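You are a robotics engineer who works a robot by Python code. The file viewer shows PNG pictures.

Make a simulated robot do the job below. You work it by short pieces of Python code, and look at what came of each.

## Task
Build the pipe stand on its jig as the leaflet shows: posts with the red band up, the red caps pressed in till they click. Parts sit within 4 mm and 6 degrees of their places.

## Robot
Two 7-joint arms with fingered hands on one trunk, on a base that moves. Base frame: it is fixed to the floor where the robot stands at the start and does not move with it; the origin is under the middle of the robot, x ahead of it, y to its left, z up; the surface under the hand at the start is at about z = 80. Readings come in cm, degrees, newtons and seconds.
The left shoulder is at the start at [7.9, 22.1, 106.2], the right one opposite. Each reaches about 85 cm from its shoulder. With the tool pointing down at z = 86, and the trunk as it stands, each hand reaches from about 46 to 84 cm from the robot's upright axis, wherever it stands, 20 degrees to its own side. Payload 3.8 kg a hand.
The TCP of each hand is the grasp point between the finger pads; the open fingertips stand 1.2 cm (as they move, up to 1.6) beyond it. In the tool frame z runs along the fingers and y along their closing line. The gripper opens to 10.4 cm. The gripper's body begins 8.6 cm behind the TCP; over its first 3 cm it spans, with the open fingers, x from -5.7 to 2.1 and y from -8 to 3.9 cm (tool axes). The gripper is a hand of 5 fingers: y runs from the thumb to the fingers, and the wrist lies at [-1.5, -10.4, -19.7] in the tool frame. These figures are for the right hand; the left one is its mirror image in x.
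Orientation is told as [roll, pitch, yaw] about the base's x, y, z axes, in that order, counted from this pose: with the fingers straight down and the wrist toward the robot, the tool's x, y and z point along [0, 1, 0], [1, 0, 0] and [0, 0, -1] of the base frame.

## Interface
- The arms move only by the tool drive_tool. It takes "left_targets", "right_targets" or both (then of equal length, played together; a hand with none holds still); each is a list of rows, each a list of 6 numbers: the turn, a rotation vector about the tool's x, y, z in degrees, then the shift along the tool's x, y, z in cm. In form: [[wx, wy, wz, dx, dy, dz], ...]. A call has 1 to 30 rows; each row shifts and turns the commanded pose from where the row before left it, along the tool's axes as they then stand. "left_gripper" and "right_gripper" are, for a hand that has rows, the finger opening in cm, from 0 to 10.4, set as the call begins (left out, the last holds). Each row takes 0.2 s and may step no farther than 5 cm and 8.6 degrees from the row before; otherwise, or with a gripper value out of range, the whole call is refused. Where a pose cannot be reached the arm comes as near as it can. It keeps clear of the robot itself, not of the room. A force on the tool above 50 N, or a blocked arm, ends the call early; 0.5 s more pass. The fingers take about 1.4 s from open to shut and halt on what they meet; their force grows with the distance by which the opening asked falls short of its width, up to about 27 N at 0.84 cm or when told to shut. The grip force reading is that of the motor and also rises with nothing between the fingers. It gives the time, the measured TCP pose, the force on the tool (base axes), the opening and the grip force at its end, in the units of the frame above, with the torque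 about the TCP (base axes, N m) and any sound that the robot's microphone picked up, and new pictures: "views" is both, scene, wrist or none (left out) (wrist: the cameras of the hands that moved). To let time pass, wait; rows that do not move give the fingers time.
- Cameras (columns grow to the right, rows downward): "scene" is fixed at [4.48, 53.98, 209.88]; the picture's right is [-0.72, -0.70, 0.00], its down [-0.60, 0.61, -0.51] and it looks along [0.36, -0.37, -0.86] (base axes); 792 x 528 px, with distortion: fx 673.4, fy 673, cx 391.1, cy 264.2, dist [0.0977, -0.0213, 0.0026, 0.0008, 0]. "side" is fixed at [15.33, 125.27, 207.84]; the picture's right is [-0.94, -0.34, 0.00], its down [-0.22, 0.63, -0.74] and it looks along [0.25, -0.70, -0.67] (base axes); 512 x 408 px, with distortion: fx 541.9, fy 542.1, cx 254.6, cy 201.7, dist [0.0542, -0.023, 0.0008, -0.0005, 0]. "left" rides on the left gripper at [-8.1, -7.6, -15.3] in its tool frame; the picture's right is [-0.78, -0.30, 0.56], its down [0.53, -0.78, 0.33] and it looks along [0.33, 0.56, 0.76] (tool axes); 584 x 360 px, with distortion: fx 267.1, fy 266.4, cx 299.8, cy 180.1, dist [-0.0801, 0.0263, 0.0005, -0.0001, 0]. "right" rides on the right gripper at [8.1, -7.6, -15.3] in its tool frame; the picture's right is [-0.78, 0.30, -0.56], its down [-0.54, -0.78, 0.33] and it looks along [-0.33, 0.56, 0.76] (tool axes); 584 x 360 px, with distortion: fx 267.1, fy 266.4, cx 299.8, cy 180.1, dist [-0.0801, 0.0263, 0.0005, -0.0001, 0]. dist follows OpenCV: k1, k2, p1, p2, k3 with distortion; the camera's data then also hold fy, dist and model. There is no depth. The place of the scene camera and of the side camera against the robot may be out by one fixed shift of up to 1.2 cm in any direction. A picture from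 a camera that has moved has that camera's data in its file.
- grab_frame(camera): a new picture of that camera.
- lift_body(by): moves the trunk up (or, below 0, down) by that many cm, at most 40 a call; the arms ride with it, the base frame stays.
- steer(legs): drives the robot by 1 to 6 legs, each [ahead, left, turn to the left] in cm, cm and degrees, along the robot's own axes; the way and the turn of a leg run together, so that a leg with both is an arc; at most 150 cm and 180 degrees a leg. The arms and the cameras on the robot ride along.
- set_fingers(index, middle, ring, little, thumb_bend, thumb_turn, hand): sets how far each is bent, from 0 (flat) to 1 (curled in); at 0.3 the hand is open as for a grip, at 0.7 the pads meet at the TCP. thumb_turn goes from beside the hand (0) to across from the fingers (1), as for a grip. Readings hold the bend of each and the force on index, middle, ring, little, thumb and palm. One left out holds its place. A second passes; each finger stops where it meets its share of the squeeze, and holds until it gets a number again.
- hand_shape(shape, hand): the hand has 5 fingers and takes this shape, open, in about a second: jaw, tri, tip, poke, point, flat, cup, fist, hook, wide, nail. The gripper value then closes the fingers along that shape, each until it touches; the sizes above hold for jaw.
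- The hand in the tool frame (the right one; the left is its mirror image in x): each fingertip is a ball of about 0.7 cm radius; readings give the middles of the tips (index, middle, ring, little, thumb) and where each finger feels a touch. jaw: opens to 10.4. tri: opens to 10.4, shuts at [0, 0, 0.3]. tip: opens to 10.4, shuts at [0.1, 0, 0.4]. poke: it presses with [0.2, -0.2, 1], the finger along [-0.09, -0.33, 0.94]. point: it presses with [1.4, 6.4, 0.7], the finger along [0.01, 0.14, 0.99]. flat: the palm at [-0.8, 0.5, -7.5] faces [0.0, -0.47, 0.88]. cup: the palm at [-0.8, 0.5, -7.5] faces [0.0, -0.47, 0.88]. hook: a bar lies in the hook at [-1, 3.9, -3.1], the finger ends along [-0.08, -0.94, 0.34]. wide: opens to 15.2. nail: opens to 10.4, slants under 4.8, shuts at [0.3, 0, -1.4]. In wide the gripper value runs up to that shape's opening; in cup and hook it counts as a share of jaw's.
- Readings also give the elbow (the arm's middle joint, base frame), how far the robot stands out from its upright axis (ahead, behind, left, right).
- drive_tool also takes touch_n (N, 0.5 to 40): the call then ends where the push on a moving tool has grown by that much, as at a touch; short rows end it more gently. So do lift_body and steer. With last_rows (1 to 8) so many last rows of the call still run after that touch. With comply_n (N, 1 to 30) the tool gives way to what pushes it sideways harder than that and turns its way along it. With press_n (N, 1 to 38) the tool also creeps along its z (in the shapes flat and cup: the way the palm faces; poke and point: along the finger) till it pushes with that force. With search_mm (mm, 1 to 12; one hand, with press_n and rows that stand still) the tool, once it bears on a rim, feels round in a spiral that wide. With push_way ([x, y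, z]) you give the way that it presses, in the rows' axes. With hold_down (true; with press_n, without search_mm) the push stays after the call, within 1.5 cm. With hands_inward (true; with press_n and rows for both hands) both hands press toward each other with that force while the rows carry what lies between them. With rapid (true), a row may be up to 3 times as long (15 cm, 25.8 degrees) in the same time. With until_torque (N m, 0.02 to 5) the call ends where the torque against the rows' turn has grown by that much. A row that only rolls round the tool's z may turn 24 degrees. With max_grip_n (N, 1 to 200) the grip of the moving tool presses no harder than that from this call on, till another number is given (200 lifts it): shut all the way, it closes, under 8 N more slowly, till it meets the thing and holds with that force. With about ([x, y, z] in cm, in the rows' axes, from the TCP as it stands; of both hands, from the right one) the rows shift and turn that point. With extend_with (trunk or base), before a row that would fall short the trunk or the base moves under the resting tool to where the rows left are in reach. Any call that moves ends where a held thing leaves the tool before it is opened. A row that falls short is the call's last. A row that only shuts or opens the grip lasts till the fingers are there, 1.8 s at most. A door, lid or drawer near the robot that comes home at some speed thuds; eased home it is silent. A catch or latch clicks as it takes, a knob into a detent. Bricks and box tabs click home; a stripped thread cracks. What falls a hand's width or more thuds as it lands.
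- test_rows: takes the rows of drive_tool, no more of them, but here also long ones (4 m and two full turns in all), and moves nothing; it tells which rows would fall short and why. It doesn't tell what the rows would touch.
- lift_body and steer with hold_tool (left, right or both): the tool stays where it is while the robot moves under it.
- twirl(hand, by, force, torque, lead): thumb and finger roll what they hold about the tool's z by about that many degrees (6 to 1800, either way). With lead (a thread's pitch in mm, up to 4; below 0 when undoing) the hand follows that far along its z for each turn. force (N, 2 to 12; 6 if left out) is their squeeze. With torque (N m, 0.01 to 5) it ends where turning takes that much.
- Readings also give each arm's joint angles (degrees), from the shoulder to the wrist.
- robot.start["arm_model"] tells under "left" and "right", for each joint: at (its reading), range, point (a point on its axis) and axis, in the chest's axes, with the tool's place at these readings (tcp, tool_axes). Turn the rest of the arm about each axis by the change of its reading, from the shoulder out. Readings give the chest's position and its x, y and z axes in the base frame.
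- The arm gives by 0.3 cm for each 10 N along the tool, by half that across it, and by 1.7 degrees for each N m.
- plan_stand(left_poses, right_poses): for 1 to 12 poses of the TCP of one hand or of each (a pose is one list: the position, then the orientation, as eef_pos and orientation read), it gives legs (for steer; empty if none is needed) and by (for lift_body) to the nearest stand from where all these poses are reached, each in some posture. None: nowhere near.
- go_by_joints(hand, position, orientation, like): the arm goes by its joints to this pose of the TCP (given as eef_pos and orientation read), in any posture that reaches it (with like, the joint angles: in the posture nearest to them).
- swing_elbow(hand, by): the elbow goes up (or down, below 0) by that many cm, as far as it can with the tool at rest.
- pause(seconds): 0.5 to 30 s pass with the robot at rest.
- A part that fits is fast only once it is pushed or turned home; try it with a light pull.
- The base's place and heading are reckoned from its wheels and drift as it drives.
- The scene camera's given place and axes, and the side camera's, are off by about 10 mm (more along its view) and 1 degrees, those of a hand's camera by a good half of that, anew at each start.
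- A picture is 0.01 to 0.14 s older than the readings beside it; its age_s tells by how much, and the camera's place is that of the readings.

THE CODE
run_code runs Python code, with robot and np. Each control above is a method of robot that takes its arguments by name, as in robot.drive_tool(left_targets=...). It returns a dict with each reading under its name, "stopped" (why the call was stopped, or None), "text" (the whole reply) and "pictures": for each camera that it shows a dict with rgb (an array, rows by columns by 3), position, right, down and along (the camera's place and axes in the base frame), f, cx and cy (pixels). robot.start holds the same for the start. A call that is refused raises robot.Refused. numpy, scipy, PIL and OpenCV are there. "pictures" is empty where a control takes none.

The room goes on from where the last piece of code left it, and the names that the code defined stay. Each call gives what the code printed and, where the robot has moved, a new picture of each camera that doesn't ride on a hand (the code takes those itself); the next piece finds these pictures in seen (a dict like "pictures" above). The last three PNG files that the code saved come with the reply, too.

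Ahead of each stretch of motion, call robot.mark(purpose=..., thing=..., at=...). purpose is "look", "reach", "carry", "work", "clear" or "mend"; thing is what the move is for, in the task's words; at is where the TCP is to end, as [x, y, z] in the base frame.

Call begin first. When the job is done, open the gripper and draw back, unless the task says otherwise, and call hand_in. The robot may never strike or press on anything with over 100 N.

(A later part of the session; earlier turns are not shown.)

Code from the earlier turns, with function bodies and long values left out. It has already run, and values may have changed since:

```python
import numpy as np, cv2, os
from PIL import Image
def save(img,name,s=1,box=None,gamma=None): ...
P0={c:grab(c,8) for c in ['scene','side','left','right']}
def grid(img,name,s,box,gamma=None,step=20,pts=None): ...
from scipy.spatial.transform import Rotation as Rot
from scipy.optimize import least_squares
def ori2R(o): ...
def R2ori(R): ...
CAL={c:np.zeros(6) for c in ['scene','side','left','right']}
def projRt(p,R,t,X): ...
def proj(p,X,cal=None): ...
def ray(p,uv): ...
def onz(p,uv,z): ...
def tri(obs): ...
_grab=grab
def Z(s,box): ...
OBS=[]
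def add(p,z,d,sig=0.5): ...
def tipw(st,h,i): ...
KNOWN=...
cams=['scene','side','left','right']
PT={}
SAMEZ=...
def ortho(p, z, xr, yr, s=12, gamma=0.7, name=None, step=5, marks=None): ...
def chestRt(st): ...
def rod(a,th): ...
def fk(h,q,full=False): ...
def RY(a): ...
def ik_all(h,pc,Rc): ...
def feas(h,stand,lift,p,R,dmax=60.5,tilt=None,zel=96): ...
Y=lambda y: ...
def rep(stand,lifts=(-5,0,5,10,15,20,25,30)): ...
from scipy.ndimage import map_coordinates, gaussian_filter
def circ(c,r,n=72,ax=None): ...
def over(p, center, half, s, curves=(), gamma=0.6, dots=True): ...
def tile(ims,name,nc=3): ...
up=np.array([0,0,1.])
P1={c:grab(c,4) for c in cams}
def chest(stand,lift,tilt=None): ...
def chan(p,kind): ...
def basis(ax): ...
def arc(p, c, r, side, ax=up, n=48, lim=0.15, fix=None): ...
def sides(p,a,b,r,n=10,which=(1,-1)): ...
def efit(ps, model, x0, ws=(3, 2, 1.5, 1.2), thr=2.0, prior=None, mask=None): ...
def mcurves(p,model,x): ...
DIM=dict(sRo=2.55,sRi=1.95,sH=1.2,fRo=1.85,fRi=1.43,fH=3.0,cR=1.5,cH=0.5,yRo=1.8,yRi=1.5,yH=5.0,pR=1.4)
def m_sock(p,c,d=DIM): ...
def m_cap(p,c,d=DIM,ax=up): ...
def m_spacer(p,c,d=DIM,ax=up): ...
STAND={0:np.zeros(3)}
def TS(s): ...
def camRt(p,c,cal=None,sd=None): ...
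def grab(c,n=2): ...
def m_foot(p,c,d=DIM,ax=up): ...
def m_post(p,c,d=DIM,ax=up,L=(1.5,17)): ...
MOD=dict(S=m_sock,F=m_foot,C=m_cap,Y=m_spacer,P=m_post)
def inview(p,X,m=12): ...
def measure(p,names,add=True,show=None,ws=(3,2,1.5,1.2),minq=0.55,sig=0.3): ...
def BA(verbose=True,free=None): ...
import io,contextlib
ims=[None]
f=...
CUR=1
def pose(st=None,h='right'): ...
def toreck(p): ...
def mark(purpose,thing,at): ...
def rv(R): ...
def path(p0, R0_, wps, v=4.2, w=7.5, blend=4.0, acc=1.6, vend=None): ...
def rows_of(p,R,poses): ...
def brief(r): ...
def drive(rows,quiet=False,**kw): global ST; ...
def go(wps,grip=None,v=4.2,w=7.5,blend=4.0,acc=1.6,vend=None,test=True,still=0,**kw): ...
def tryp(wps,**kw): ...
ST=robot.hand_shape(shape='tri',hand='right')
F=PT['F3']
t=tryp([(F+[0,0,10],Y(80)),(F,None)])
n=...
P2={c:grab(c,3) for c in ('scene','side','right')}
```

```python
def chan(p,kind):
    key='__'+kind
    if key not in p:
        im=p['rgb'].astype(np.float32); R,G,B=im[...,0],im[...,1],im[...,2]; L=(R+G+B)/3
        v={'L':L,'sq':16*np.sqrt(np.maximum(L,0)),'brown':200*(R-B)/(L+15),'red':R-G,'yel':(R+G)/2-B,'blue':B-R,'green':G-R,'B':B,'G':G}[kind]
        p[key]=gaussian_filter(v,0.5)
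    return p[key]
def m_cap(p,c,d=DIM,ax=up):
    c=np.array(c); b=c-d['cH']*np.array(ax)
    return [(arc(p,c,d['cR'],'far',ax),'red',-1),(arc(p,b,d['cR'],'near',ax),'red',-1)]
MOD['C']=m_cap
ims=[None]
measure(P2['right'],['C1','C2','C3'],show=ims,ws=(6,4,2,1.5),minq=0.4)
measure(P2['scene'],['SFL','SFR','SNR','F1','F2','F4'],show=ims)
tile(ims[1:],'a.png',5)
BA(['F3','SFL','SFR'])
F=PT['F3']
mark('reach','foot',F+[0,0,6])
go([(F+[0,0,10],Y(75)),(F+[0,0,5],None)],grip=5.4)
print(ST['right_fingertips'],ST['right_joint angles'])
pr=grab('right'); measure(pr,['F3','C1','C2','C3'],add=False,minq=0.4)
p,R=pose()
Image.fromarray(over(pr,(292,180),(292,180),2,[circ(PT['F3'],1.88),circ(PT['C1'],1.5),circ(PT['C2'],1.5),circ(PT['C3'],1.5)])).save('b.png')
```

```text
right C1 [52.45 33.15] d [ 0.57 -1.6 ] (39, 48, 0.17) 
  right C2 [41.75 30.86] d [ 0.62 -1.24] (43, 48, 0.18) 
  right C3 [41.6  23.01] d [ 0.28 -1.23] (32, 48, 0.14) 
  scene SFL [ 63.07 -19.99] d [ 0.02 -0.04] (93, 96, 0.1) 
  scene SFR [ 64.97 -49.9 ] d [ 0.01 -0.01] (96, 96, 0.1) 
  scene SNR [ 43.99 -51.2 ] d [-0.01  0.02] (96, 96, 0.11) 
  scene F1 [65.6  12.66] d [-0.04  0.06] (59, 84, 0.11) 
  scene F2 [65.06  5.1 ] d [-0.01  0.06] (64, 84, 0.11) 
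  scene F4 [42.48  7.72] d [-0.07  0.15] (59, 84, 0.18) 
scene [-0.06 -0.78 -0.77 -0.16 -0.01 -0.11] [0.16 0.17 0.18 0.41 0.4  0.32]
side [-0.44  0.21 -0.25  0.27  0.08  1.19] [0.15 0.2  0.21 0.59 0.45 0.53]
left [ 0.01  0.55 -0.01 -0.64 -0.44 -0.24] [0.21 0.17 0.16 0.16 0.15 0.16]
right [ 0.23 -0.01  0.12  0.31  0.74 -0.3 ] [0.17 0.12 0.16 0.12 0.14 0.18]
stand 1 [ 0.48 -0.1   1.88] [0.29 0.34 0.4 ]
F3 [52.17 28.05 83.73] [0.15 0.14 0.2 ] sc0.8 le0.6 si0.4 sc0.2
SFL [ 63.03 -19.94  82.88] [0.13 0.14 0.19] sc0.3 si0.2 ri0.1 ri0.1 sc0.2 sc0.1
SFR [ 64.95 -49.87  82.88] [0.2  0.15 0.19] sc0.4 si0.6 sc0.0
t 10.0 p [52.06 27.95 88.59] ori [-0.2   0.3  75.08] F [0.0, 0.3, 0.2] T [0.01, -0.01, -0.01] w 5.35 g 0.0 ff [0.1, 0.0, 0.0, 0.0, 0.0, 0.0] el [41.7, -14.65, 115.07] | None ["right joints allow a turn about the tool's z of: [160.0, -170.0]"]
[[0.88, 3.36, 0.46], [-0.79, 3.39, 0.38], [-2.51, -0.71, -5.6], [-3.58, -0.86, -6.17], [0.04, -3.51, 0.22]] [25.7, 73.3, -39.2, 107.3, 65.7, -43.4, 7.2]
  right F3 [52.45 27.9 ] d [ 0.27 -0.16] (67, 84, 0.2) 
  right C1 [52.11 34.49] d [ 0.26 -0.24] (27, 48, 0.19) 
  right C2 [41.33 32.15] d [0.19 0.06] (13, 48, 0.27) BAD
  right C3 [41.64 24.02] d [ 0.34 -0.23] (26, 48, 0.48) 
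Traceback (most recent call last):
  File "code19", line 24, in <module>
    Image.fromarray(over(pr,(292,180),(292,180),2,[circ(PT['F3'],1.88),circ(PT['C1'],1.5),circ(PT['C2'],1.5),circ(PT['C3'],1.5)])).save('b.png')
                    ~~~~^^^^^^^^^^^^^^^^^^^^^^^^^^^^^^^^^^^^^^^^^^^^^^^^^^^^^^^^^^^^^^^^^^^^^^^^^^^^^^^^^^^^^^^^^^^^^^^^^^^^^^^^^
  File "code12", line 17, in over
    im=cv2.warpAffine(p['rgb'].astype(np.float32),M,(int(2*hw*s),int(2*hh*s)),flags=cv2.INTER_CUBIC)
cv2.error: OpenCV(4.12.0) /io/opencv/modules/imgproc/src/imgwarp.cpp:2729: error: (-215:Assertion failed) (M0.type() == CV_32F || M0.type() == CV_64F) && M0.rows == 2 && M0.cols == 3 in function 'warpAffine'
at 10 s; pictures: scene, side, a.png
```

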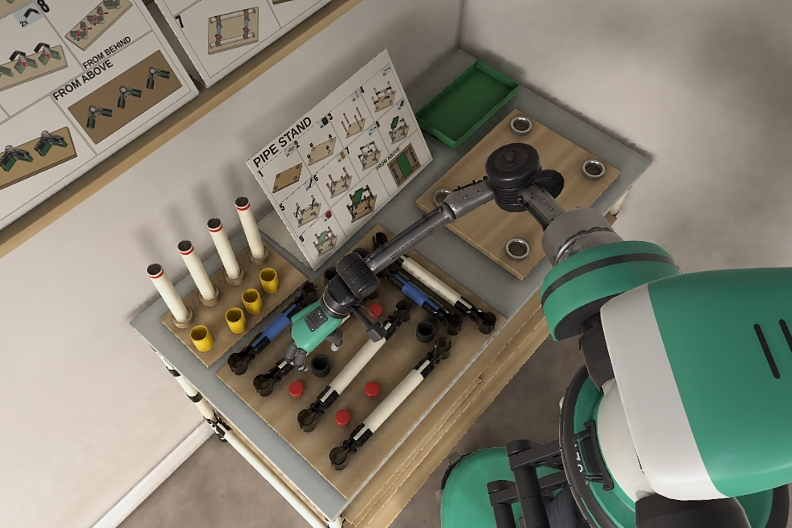

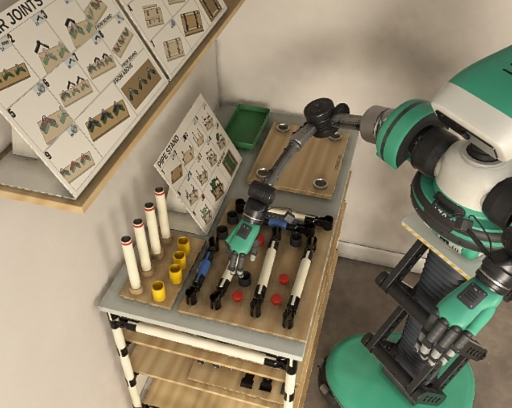

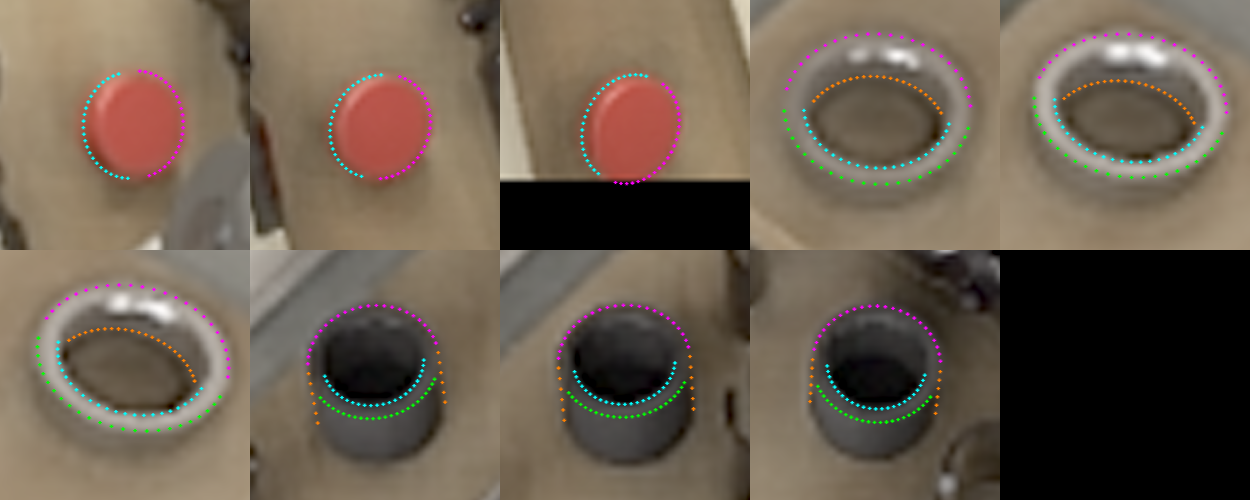

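```python
def over(p,center,half,s,curves=(),gamma=0.6):
    uv=proj(p,center) if len(center)==3 else np.array(center,float)
    hw,hh=(half,half) if np.isscalar(half) else half
    M=np.array([[s,0,s*hw-s*uv[0]],[0,s,s*hh-s*uv[1]]],float)
    im=cv2.warpAffine(p['rgb'].astype(np.float32),M,(int(2*hw*s),int(2*hh*s)),flags=cv2.INTER_CUBIC)
    im=np.ascontiguousarray((255*(np.clip(im,0,255)/255)**gamma).astype(np.uint8))
    cols=[(255,0,255),(0,255,255),(0,255,0),(255,128,0),(60,60,255),(255,255,0)]
    for k,c in enumerate(curves):
        q=proj(p,c)*s+M[:,2]
        for a in q:
            if np.abs(a).max()<1e4: cv2.circle(im,(int(round(a[0]*16)),int(round(a[1]*16))),16,cols[k%6],-1,cv2.LINE_AA,4)
    return im
def full(p,name,curves=(),s=2,gamma=0.65):
    H,W=p['rgb'].shape[:2]; Image.fromarray(over(p,(W/2,H/2),(W/2,H/2),s,curves,gamma)).save(name)
pr3=pr
full(pr,'b.png',[circ(PT['F3'],1.88),circ(PT['C1'],1.5),circ(PT['C2'],1.5),circ(PT['C3'],1.5)])
ims=[]
mod=lambda p,x:m_cap(p,[x[0],x[1],PT[n][2]],dict(cR=x[2],cH=x[3]))
for n in ('C1','C2','C3'):
    if inview(pr,PT[n]):
        x=efit(pr,mod,[*PT[n][:2],1.5,0.5],ws=(6,4,2,1.5)); print(n,x,efit.q); ims.append(over(pr,PT[n],35,6,mcurves(pr,mod,x)))
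n='F3'; mod=lambda p,x:m_foot(p,[x[0],x[1],PT[n][2]],dict(fRo=x[2],fRi=x[3],fH=2.9))
x=efit(pr,mod,[*PT[n][:2],1.88,1.45],ws=(6,4,2,1.5)); print(n,x,efit.q); ims.append(over(pr,PT[n]-up,35,6,mcurves(pr,mod,x)))
tile(ims,'a.png',4)
```

```text
C1 [52.16 34.53  1.46 -0.13] (41, 48, 0.1)
C2 [41.47 31.94  1.44  1.22] (39, 48, 0.1)
C3 [41.62 24.02  1.47  0.29] (48, 48, 0.08)
F3 [52.45 27.9   1.88  1.49] (72, 84, 0.11)
at 10 s; pictures: b.png, a.png
```

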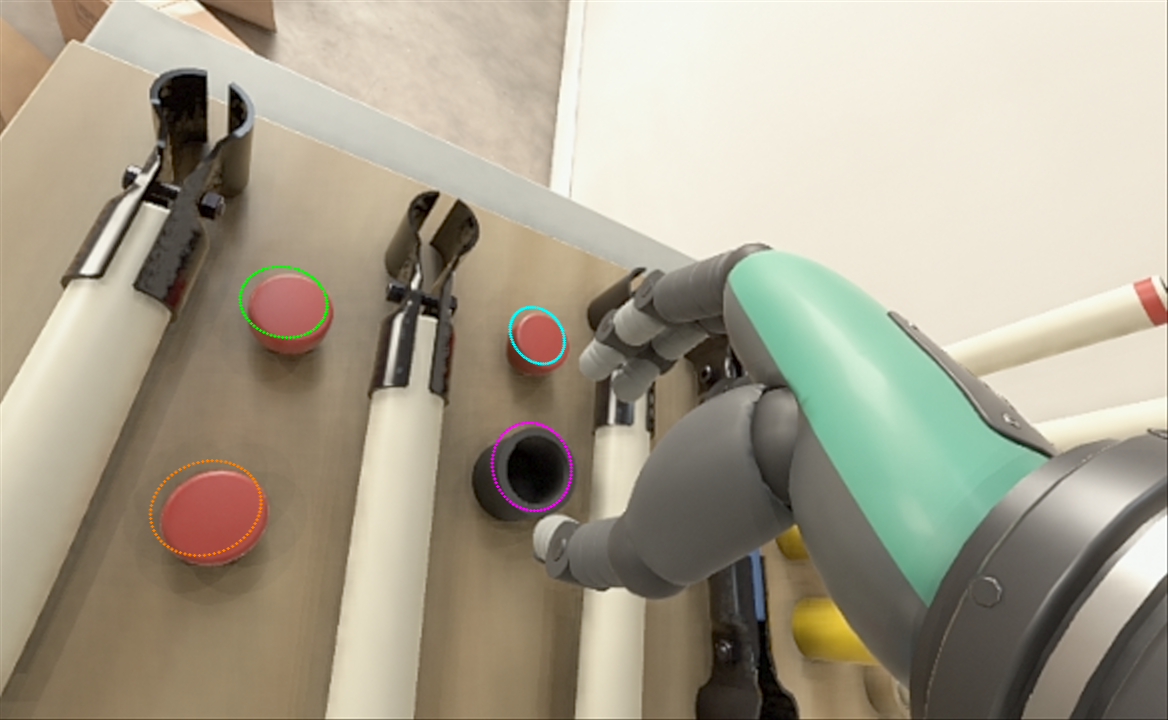

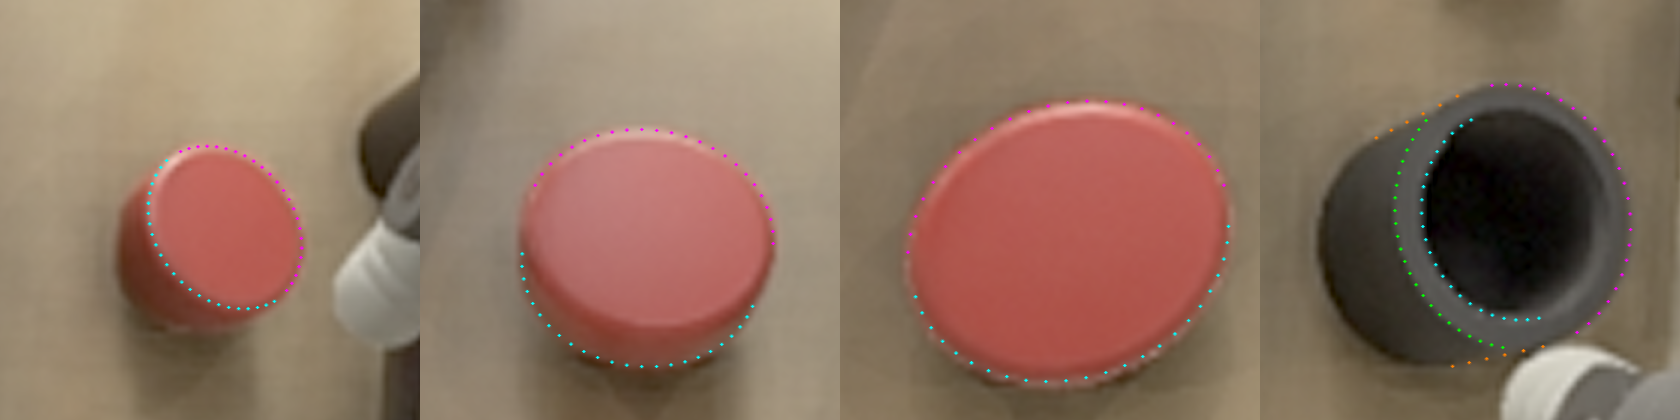

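```python
DIM.update(cR=1.46,cH=0.3,fRi=1.49)
def addobs(p,n,c,sig=0.4):
    OBS[:]=[o for o in OBS if not(o[0] is p and o[1]==n)]; OBS.append((p,n,proj(p,np.array([c[0],c[1],PT[n][2] if len(c)==2 else c[2]])),sig))
addobs(pr,'C1',(52.16,34.53),0.6);addobs(pr,'C2',(41.47,31.94),0.6);addobs(pr,'C3',(41.62,24.02),0.6);addobs(pr,'F3',(52.45,27.9),0.5)
OBS[:]=[(o[0],o[1],o[2],0.6) if o[0] is P2['right'] else o for o in OBS]
BA(['F3','C1','C2','C3','SFL'])
F=measure(pr,['F3'],add=False)['F3']
p,R=pose()
tgt=np.array([F[0],F[1],F[2]+0.05])
mark('reach','foot',tgt)
go([(tgt,Y(75))],v=2.5,acc=1.2,touch_n=6)
drive([[0]*6],right_gripper=0,max_grip_n=14)
print(ST['right_fingertips'])
pr=grab('right'); pg=pr; p,R=pose()
x=efit(pr,lambda p,x:m_foot(p,[x[0],x[1],F[2]]),F[:2],ws=(6,4,2,1.5)); print(x,efit.q, 'in tool',R.T@(np.r_[x,F[2]]-p))
Image.fromarray(over(pr,F-up,(110,80),5,m_foot(pr,np.r_[x,F[2]]) and [m[0][0] for m in m_foot(pr,np.r_[x,F[2]])])).save('a.png')
```

```text
scene [-0.04 -0.87 -0.87  0.01 -0.01 -0.26] [0.16 0.16 0.16 0.4  0.4  0.32]
side [-0.42  0.14 -0.32  0.4   0.17  0.89] [0.15 0.19 0.2  0.58 0.45 0.53]
left [-0.05  0.49 -0.13 -0.57 -0.46 -0.21] [0.2  0.17 0.14 0.16 0.15 0.16]
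right [ 0.2   0.09 -0.05  0.27  0.61 -0.24] [0.12 0.12 0.14 0.11 0.14 0.18]
stand 1 [ 0.2  -0.11  1.92] [0.24 0.29 0.32]
C1 [51.9  34.76 82.64] [0.15 0.14 0.19] sc0.2 le0.1 si0.2 sc0.1 ri0.8 ri0.2
C2 [41.14 32.1  82.64] [0.14 0.14 0.19] sc0.4 le0.2 si0.2 sc0.2 ri0.5 ri0.4
C3 [41.33 24.18 82.64] [0.13 0.13 0.19] sc0.2 le0.1 si0.2 le1.0 ri0.8 ri0.4
F3 [52.21 28.08 83.61] [0.14 0.13 0.19] sc0.8 le0.5 si0.4 sc0.2 ri0.1
SFL [ 63.16 -19.97  82.85] [0.12 0.12 0.2 ] sc0.3 si0.2 ri0.2 ri0.1 sc0.1 sc0.1
  right F3 [52.22 28.07] d [ 0. -0.] (73, 84, 0.19) 
t 12.5 p [52.17 28.23 83.7 ] ori [ 0.4   0.   75.02] F [-0.6, 0.2, -0.7] T [-0.03, 0.04, 0.01] w 5.35 g 0.1 ff [0.1, 0.0, 0.1, 0.0, 0.1, 0.0] el [41.12, -13.77, 112.67] | None ["right joints allow a turn about the tool's z of: [170.0, -160.0]"]
t 14.0 p [52.18 28.2  83.7 ] ori [ 0.4   0.   75.02] F [0.1, 0.7, 1.3] T [0.04, 0.01, -0.02] w 3.03 g 13.4 ff [5.1, 3.4, 0.0, 0.0, 8.9, 0.0] el [41.12, -13.77, 112.67] | None ["right joints allow a turn about the tool's z of: [170.0, -160.0]"]
[[0.87, 2.19, 0.39], [-0.85, 1.97, 0.32], [-2.44, -0.73, -5.64], [-3.7, -0.83, -6.34], [-0.09, -2.55, 0.23]]
[52.14 28.23] (60, 84, 0.19) in tool [0.05 0.02 0.09]
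at 14 s; pictures: scene, side, a.png
```

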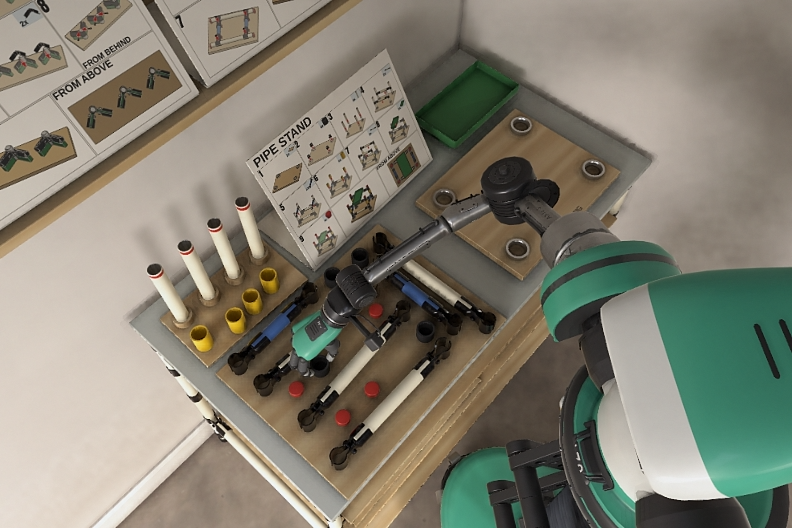

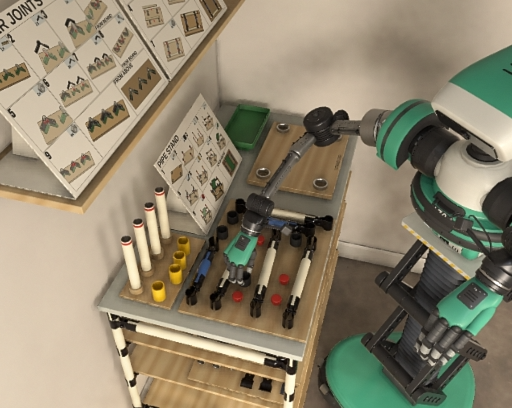

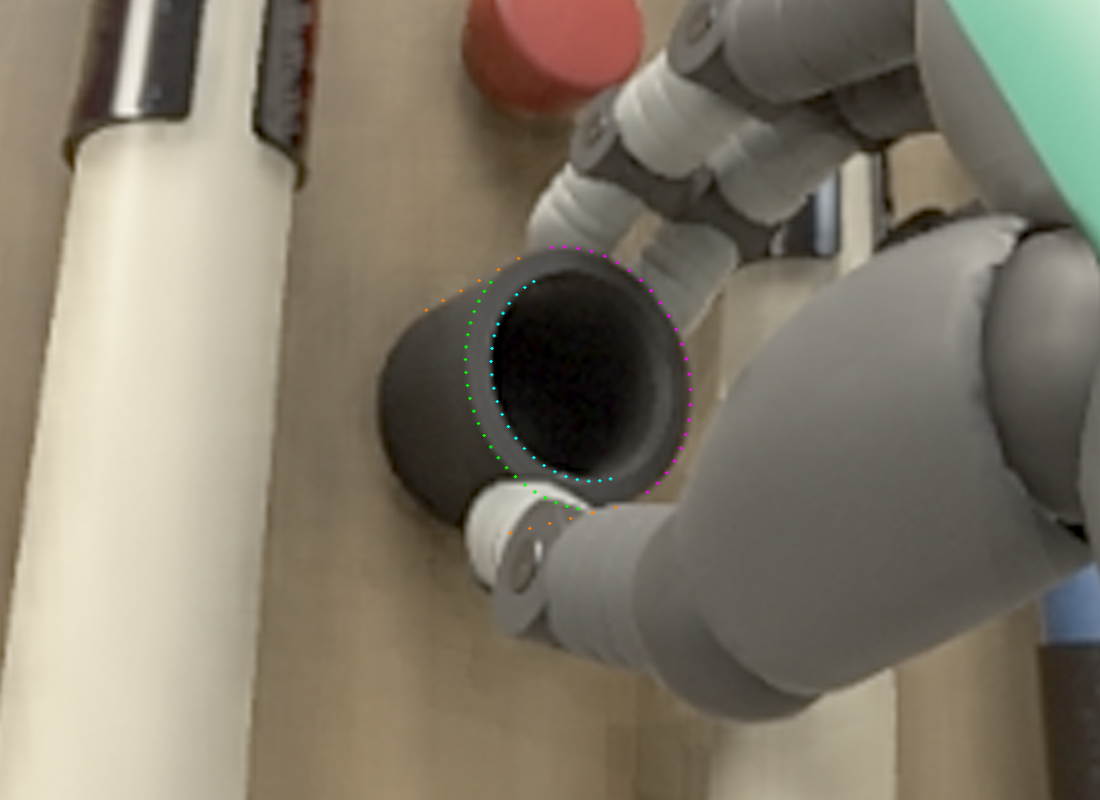

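```python
S=PT['SFR']; p,R=pose()
hov=S+[0,0,3.0+2.0]
mark('carry','foot',S+[0,0,1.8])
go([(p+[0,0,9],None),(np.array([62,-10,94]),Y(15)),(hov+[0,0,4],Y(-30)),(hov,None)],v=4.7)
print(ST['right_fingertips'])
pr=grab('right'); p,R=pose()
def held(pr,model,c0,ax0=(0,0,-1),ws=(5,3,2,1.5),pz=0.05,pt=3,**kw):
    # pose of a held round part in the tool frame: top centre c, axis (up)
    p,R=pose()
    def cw(x):
        ax=Rot.from_rotvec([x[3],x[4],0],degrees=True).apply(ax0); return p+R@x[:3],R@ax
    mod=lambda q,x:model(q,cw(x)[0],ax=cw(x)[1])
    x=efit(pr,mod,[*c0,0,0],ws=ws,prior=[1,1,pz,pt,pt],**kw); return x,cw(x),mcurves(pr,mod,x)
def m_footH(p,c,d=DIM,ax=up):
    c=np.array(c); b=c-d['fH']*np.array(ax)
    return m_foot(p,c,d,ax)+[(arc(p,b,d['fRo'],'near',ax),'L',1)]
x,(c,ax),cv=held(pr,m_footH,[0.05,0.02,0.09]); print('held',x,efit.q,c,ax)
s=measure(pr,['SFR','SNR','SFL'],add=False,ws=(8,5,3,2,1.5),minq=0.3)
full(pr,'a.png',cv+[circ(PT[n],2.6) for n in ('SFR','SNR')])
```

```text
t 18.9 p [ 65.08 -49.76  87.76] ori [  0.5    0.1  -29.68] F [0.3, 0.4, -0.7] T [-0.01, -0.03, 0.02] w 2.82 g 14.1 ff [7.1, 6.1, 0.0, 0.0, 12.9, 0.0] el [37.6, -22.09, 120.8] | None ["right joints allow a turn about the tool's z of: [10.0, -10.0]"]
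[[0.9, 2.16, 0.37], [-0.89, 1.89, 0.35], [-2.6, -0.44, -6.54], [-3.74, -0.64, -7.11], [-0.03, -2.4, 0.25]]
held [ 0.01 -0.16  0.09  0.18 -1.45] (52, 108, 0.11) [ 64.95 -49.67  87.67] [0.01 0.01 1.  ]
  right SFR [ 64.51 -50.22] d [-0.64 -0.32] (34, 96, 0.3)
at 19 s; pictures: scene, side, a.png
```

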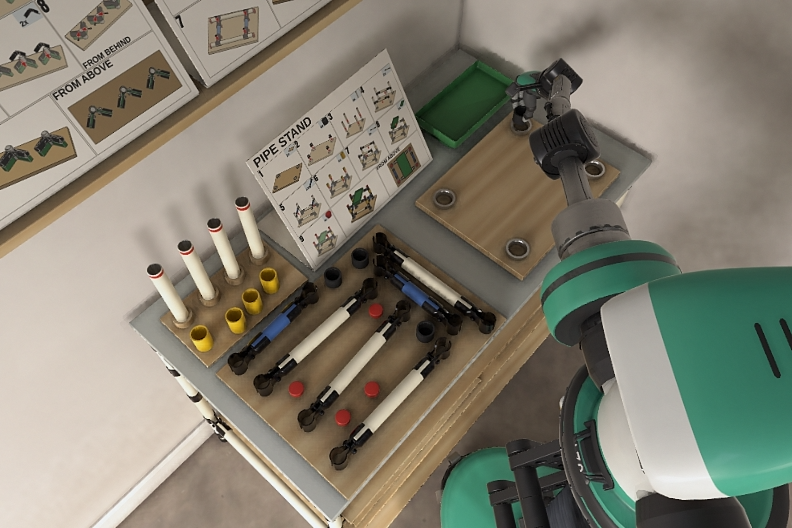

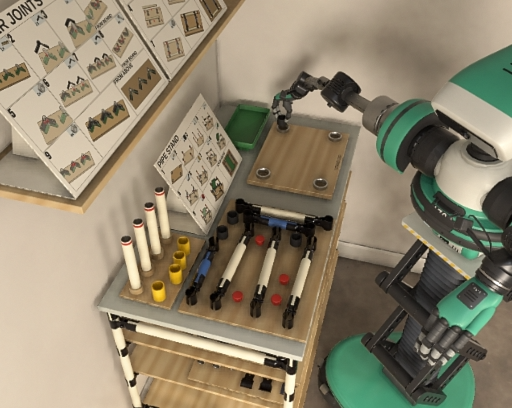

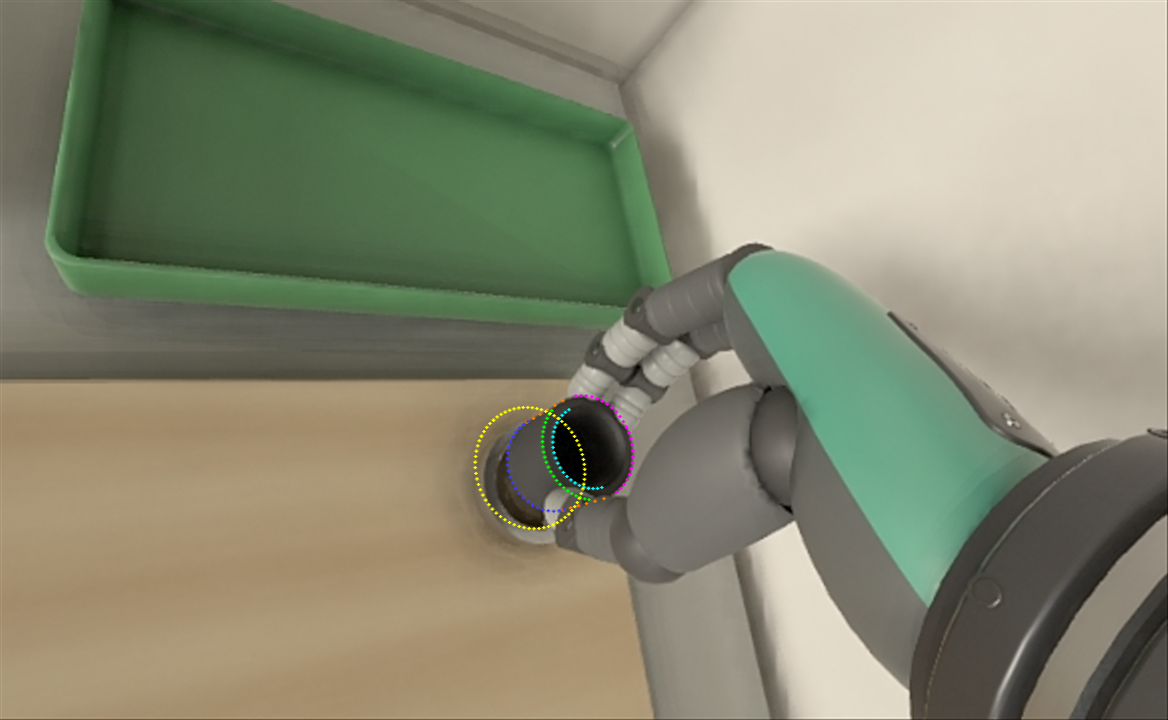

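```python
prS1=pr
def m_sockN(p,c,d=DIM):
    c=np.array(c)
    return [(arc(p,c,d['sRi'],(-80,80),n=72),'L',1),(arc(p,c,d['sRo'],(-80,80),n=72),'L',-1)]
zS=PT['SFR'][2]
mod=lambda p,x:m_sockN(p,[x[0],x[1],zS])
x=efit(pr,mod,[64.51,-50.22],ws=(4,3,2,1.5)); print(x,efit.q)
a=over(pr,np.r_[x,zS],(60,55),7,mcurves(pr,mod,x)+[circ(np.r_[x,zS],2.6)])
b=over(pr,np.r_[x,zS],(60,55),7,[])
tile([a,b],'a.png',2)
print(onz(pr,(310,189.7),81.65),onz(pr,(5,189.7),81.65),PT['jFR'],PT['jFL'])
```

```text
[ 64.5  -50.22] (39, 72, 0.2)
[ 69.82 -56.24  81.65] [ 68.33 -33.03  81.65] [ 70.11 -54.03  81.6 ] [ 67.6  -15.07  81.6 ]
at 19 s; pictures: a.png
```

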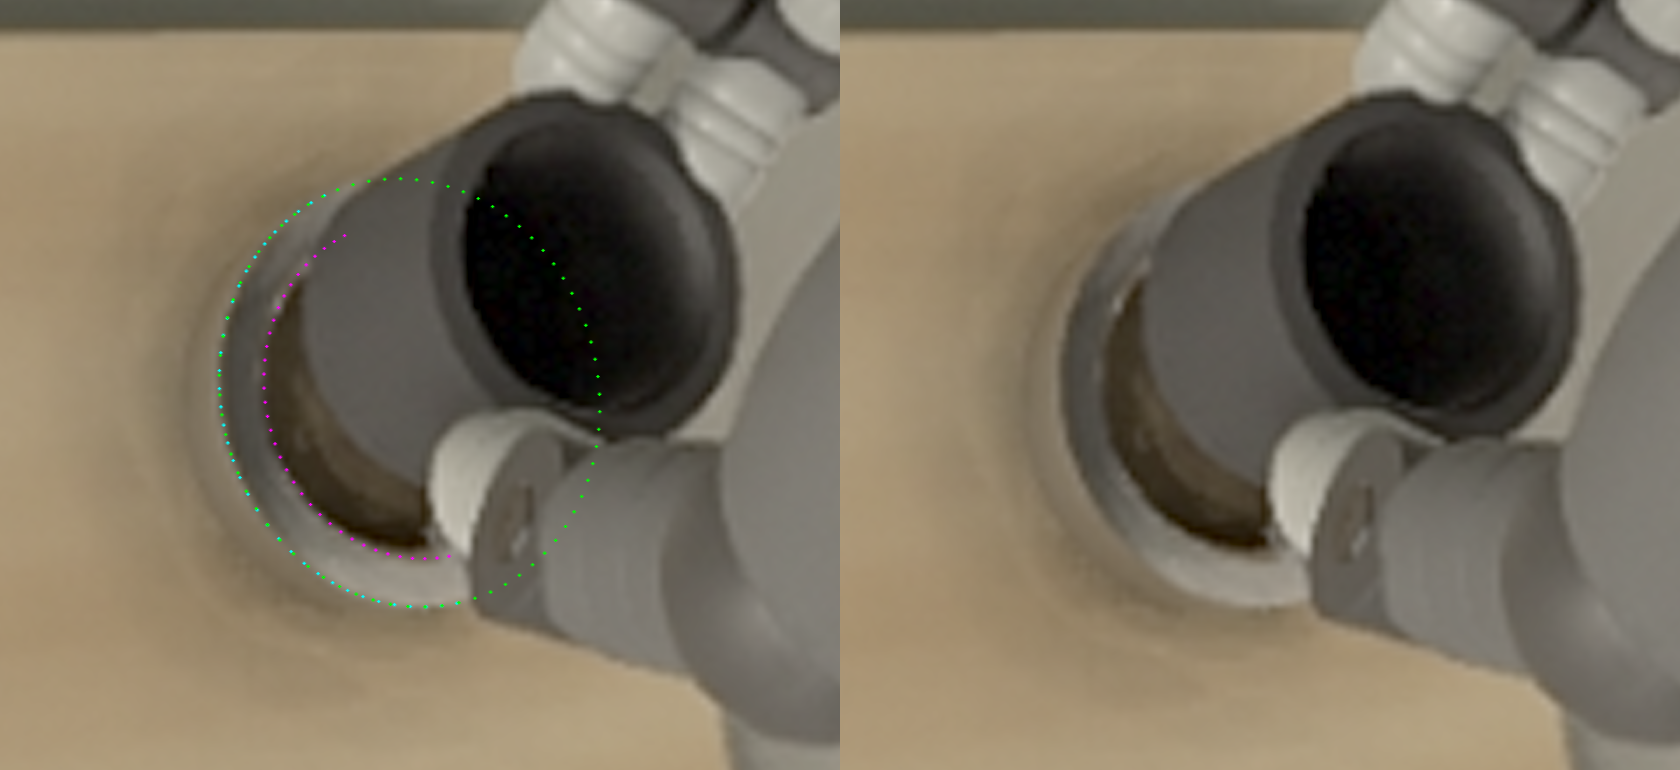

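```python
addobs(pr,'SFR',x,0.5)
BA(['SFR','SFL','F1','C4'])
zS=PT['SFR'][2]
xs=efit(pr,lambda p,x:m_sockN(p,[x[0],x[1],zS]),PT['SFR'][:2],ws=(4,3,2,1.5)); print(xs,efit.q)
p,R=pose()
xh,(c,ax),cv=held(pr,m_footH,[0.01,-0.16,0.09]); b=c-2.9*ax; print(xh,c,ax,b)
d=np.r_[xs-b[:2],0]; print('shift',d)
zrim=p[2]-(b[2]-zS)
mark('carry','foot',p+d+[0,0,zrim-1.25-p[2]])
go([(np.r_[(p+d)[:2],zrim+0.7],None),(np.r_[(p+d)[:2],zrim-1.6],None)],v=0.5,acc=0.5,blend=0.3,touch_n=3)
print('depth',zrim-pose()[0][2])
pr=grab('right'); Image.fromarray(over(pr,np.r_[xs,zS],(70,60),5,[circ(np.r_[xs,zS],2.6)])).save('a.png')
```

```text
scene [-0.06 -0.82 -0.79 -0.12 -0.03 -0.43] [0.16 0.15 0.14 0.39 0.41 0.29]
side [-0.43  0.21 -0.26  0.21  0.16  0.72] [0.15 0.18 0.19 0.56 0.45 0.51]
left [-0.01  0.48 -0.06 -0.63 -0.43 -0.24] [0.19 0.17 0.13 0.15 0.14 0.15]
right [ 0.15  0.16  0.04  0.19  0.6  -0.37] [0.11 0.11 0.13 0.11 0.12 0.15]
stand 1 [ 0.46 -0.23  2.22] [0.07 0.18 0.17]
C4 [53.32 11.67 82.7 ] [0.11 0.11 0.19] le1.2 ri0.6 si0.2 sc0.1 le0.4
F1 [65.71 12.67 83.67] [0.13 0.11 0.19] sc0.7 le0.5 si0.2 ri0.3 ri0.5 sc0.2
SFL [ 63.07 -19.92  82.93] [0.08 0.12 0.19] sc0.3 si0.1 ri0.2 ri0.1 sc0.1 sc0.1
SFR [ 64.99 -49.86  82.93] [0.12 0.12 0.19] sc0.3 si0.7 sc0.1 ri0.1
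[ 64.99 -49.87] (38, 72, 0.2)
[ 0.07 -0.21  0.09  0.01 -1.51] [ 65.46 -49.37  87.68] [0.01 0.01 1.  ] [ 65.43 -49.41  84.78]
shift [-0.43 -0.46  0.  ]
t 21.2 p [ 65.2  -50.05  84.89] ori [  0.5    0.   -29.38] F [0.5, 1.0, 1.1] T [-0.01, -0.02, -0.01] w 2.8 g 13.9 ff [8.0, 5.7, 0.0, 0.0, 13.8, 0.0] el [36.08, -22.59, 116.31] | stopped in row 8 (right hand): the force on the tool changed by as much as was asked; the commanded pose now lies on the row's line, as far along as the tool got ["right joints allow a turn about the tool's z of: [10.0, 0.0]", "stopped in row 8 (right hand): the force on the tool changed by as much as was asked; the commanded pose now lies on the row's line, as far along as the tool got"]
depth 1.0241692421047048
at 21 s; pictures: scene, side, a.png
```

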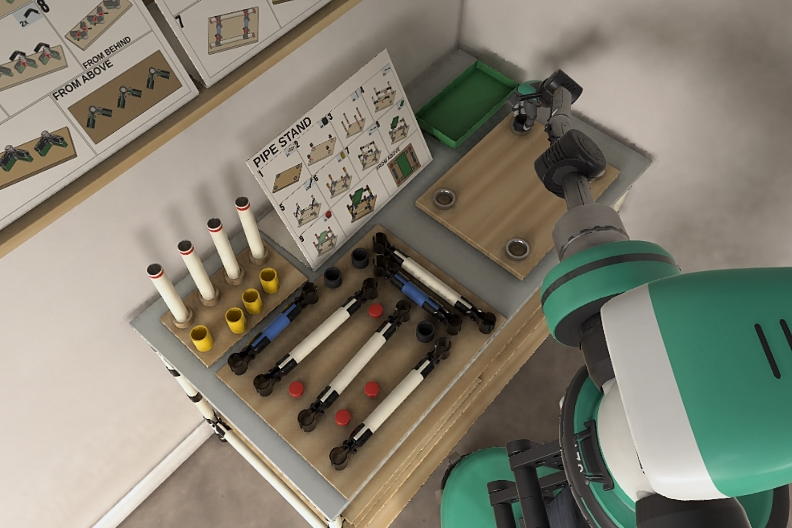

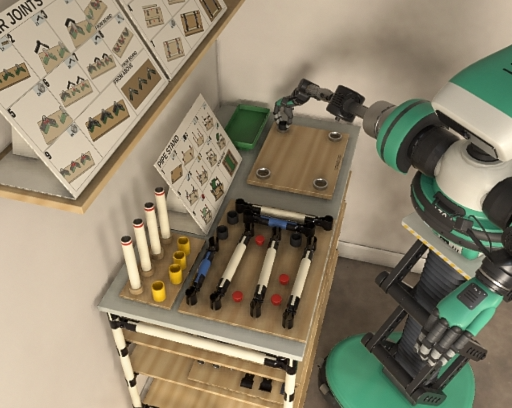

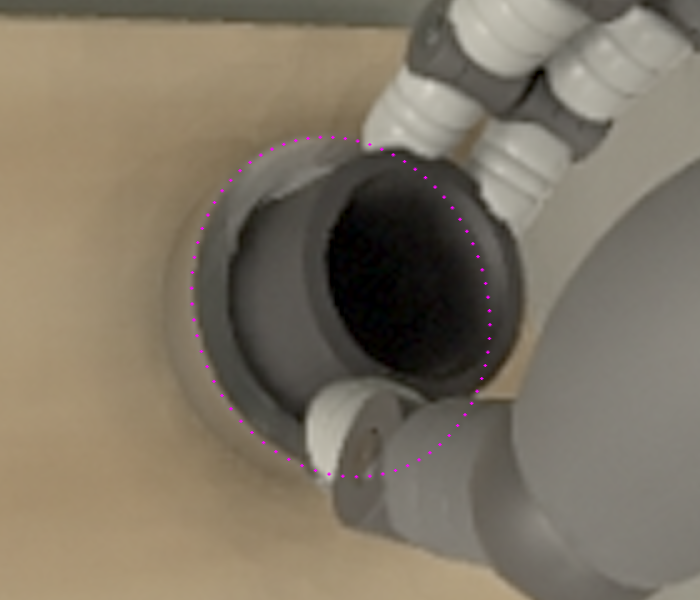

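```python
p,R=pose()
mark('clear','foot',p+[0,0,6])
drive([[0]*6],right_gripper=5.3,quiet=True)
F=PT['F1']; tgt=F-[0,0,0.35]
mark('reach','foot',tgt)
go([(p+[0,0,9],None),(np.array([63,-18,94]),Y(-5)),(F+[0,0,9],Y(20)),(tgt,None)],v=4.7,vend=0.8)
pr=grab('right'); s=measure(pr,['F1','F2','C4'],add=True,minq=0.5,sig=0.6)
p,R=pose(); print('in tool',R.T@(s['F1']-p))
ps=grab('scene',3)
PT['ftFR']=np.r_[PT['SFR'][:2],84.8]
mod=lambda p,x:m_foot(p,[x[0],x[1],84.8])[:3]
x=efit(ps,mod,PT['SFR'][:2]); print(x,efit.q)
tile([over(pr,F,(90,70),4,[circ(F,1.88)]),over(ps,PT['SFR'],(22,20),14,mcurves(ps,mod,x))],'a.png')
```

```text
t 27.6 p [65.76 12.58 83.16] ori [ 0.    0.1  20.02] F [0.1, 0.6, 0.4] T [-0.01, 0.0, -0.01] w 5.33 g 0.1 ff [0.0, 0.1, 0.0, 0.0, 0.0, 0.0] el [41.02, -17.61, 120.37] | None ["right joints allow a turn about the tool's z of: [140.0, -20.0]"]
  right F1 [65.77 12.47] d [ 0.06 -0.2 ] (12, 84, 0.55) BAD
  right F2 [65.08  5.16] d [-0.08  0.07] (47, 84, 0.19) 
Traceback (most recent call last):
  File "code25", line 9, in <module>
    p,R=pose(); print('in tool',R.T@(s['F1']-p))
                                     ~^^^^^^
KeyError: 'F1'
at 28 s; pictures: scene, side
```

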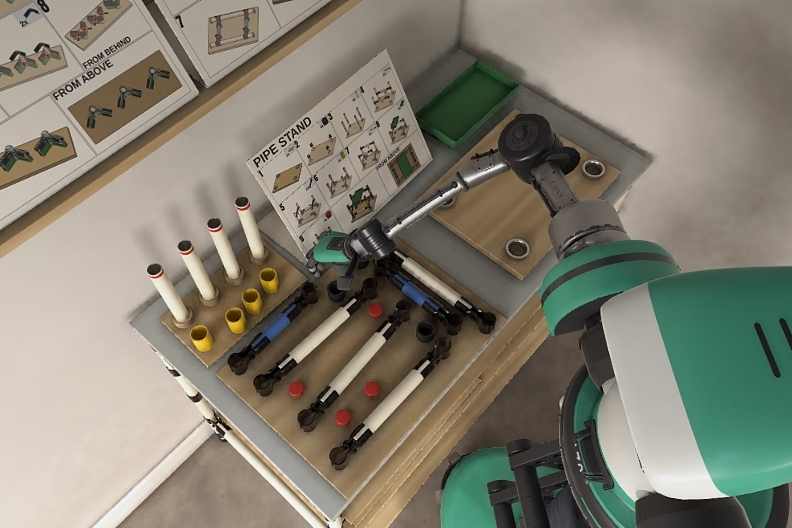

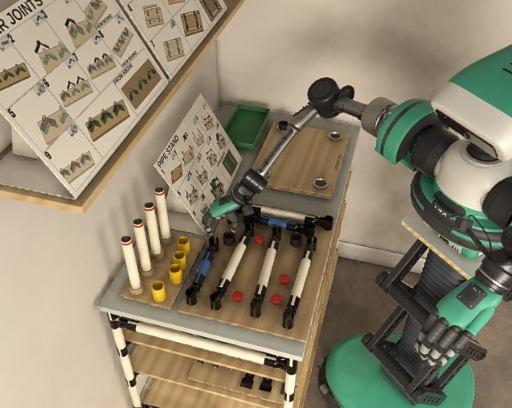

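```python
full(pr,'a.png',[circ(F,1.88),circ(PT['F2'],1.88)])
ps=grab('scene',3); pd=grab('side',3)
tile([over(ps,F,(55,45),7,[circ(F,1.88)]),over(pd,F,(45,37),8.5,[circ(F,1.88)])],'b.png')
```

```text
at 28 s; pictures: a.png, b.png
```

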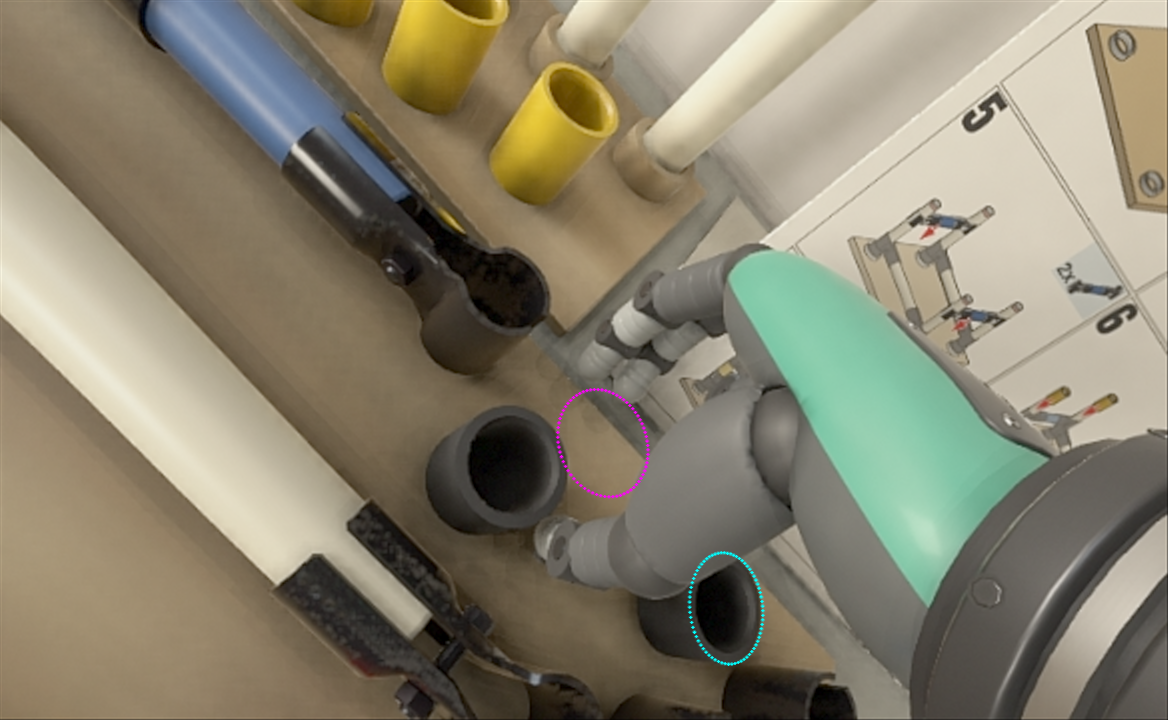

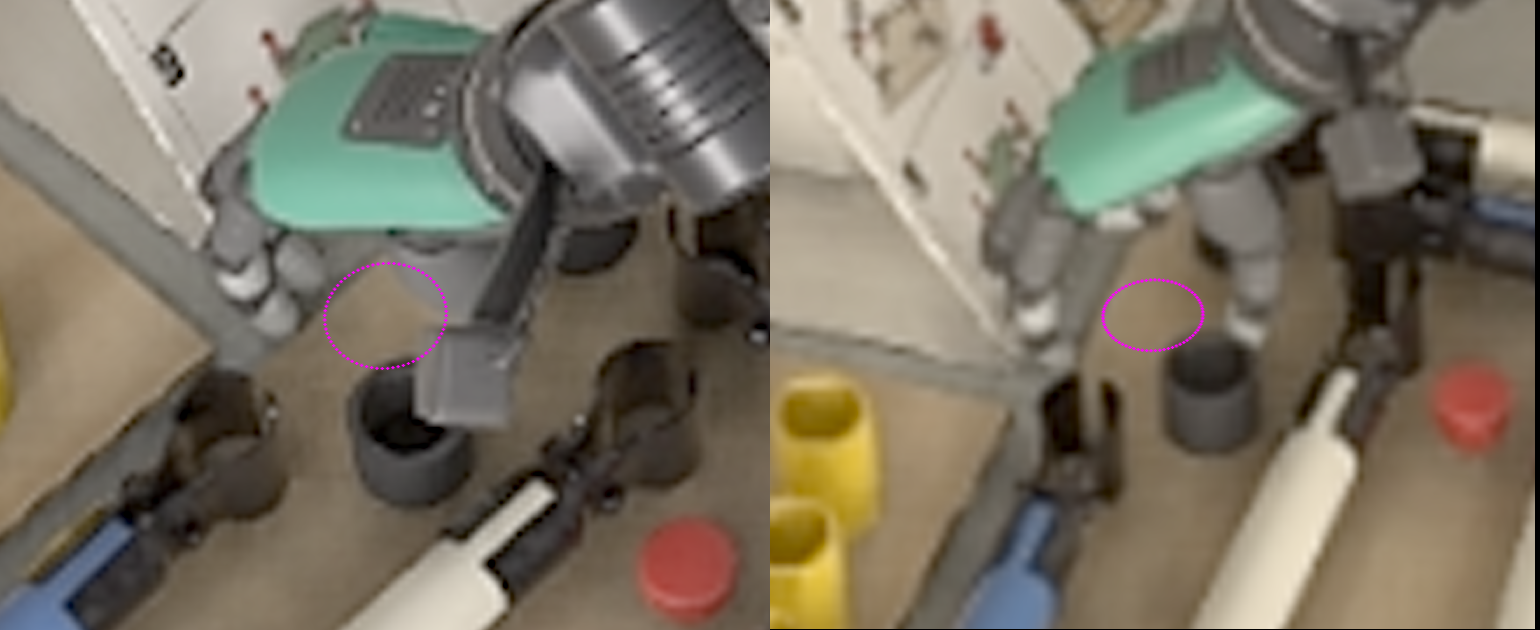

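```python
z=PT['F1'][2]
c0=onz(pr,(255,234),z)
x=efit(pr,lambda p,x:m_foot(p,[x[0],x[1],z]),c0[:2],ws=(6,4,2,1.5)); print(c0,x,efit.q)
F1n=np.r_[x,z]
# rails: ring centres at the top, from the first top views
RAIL=dict(W1=[(35.6,38.2),(37.3,8.25)],W2=[(45.6,37.6),(48.6,7.7)],W3=[(57.2,39.0),(57.5,9.0)],W4=[(34.8,-2.6),(64.7,-0.6)],B1=[(64.6,39.5),(66.2,18.6)],B2=[(39.4,2.4),(60.4,3.4)])
def fingers2d(c,yaw,op=5.3):
    R=Y(yaw); h=op/2+0.75
    return [np.r_[(np.array(c)+R@np.array(t))[:2],0.8] for t in ([0.88,h,0],[-0.8,h,0],[0.04,-h-0.1,0])]
a=ortho(pr,83.7,(54,72),(2,24),35,marks=fingers2d(F1n,-45)+[np.r_[x,1.88]])
b=ortho(P2['scene'],83.7,(54,72),(2,24),35,marks=fingers2d(F1n,-45)+[np.r_[x,1.88]])
tile([a,b],'a.png')
p,R=pose()
tryp([(p+[0,0,3.5],None),(F1n+[0,0,3.2],Y(-45)),(F1n,None),(F1n+[0,0,9],None),(np.array([58,-20,94]),Y(-45)),(PT['SNR']+[0,0,9],Y(-55)),(PT['SNR']+[0,0,1],None)])
```

```text
[62.4  14.4  83.67] [62.59 14.4 ] (58, 84, 0.11)
17 every row is in reach
at 28 s; pictures: scene, side, a.png
```

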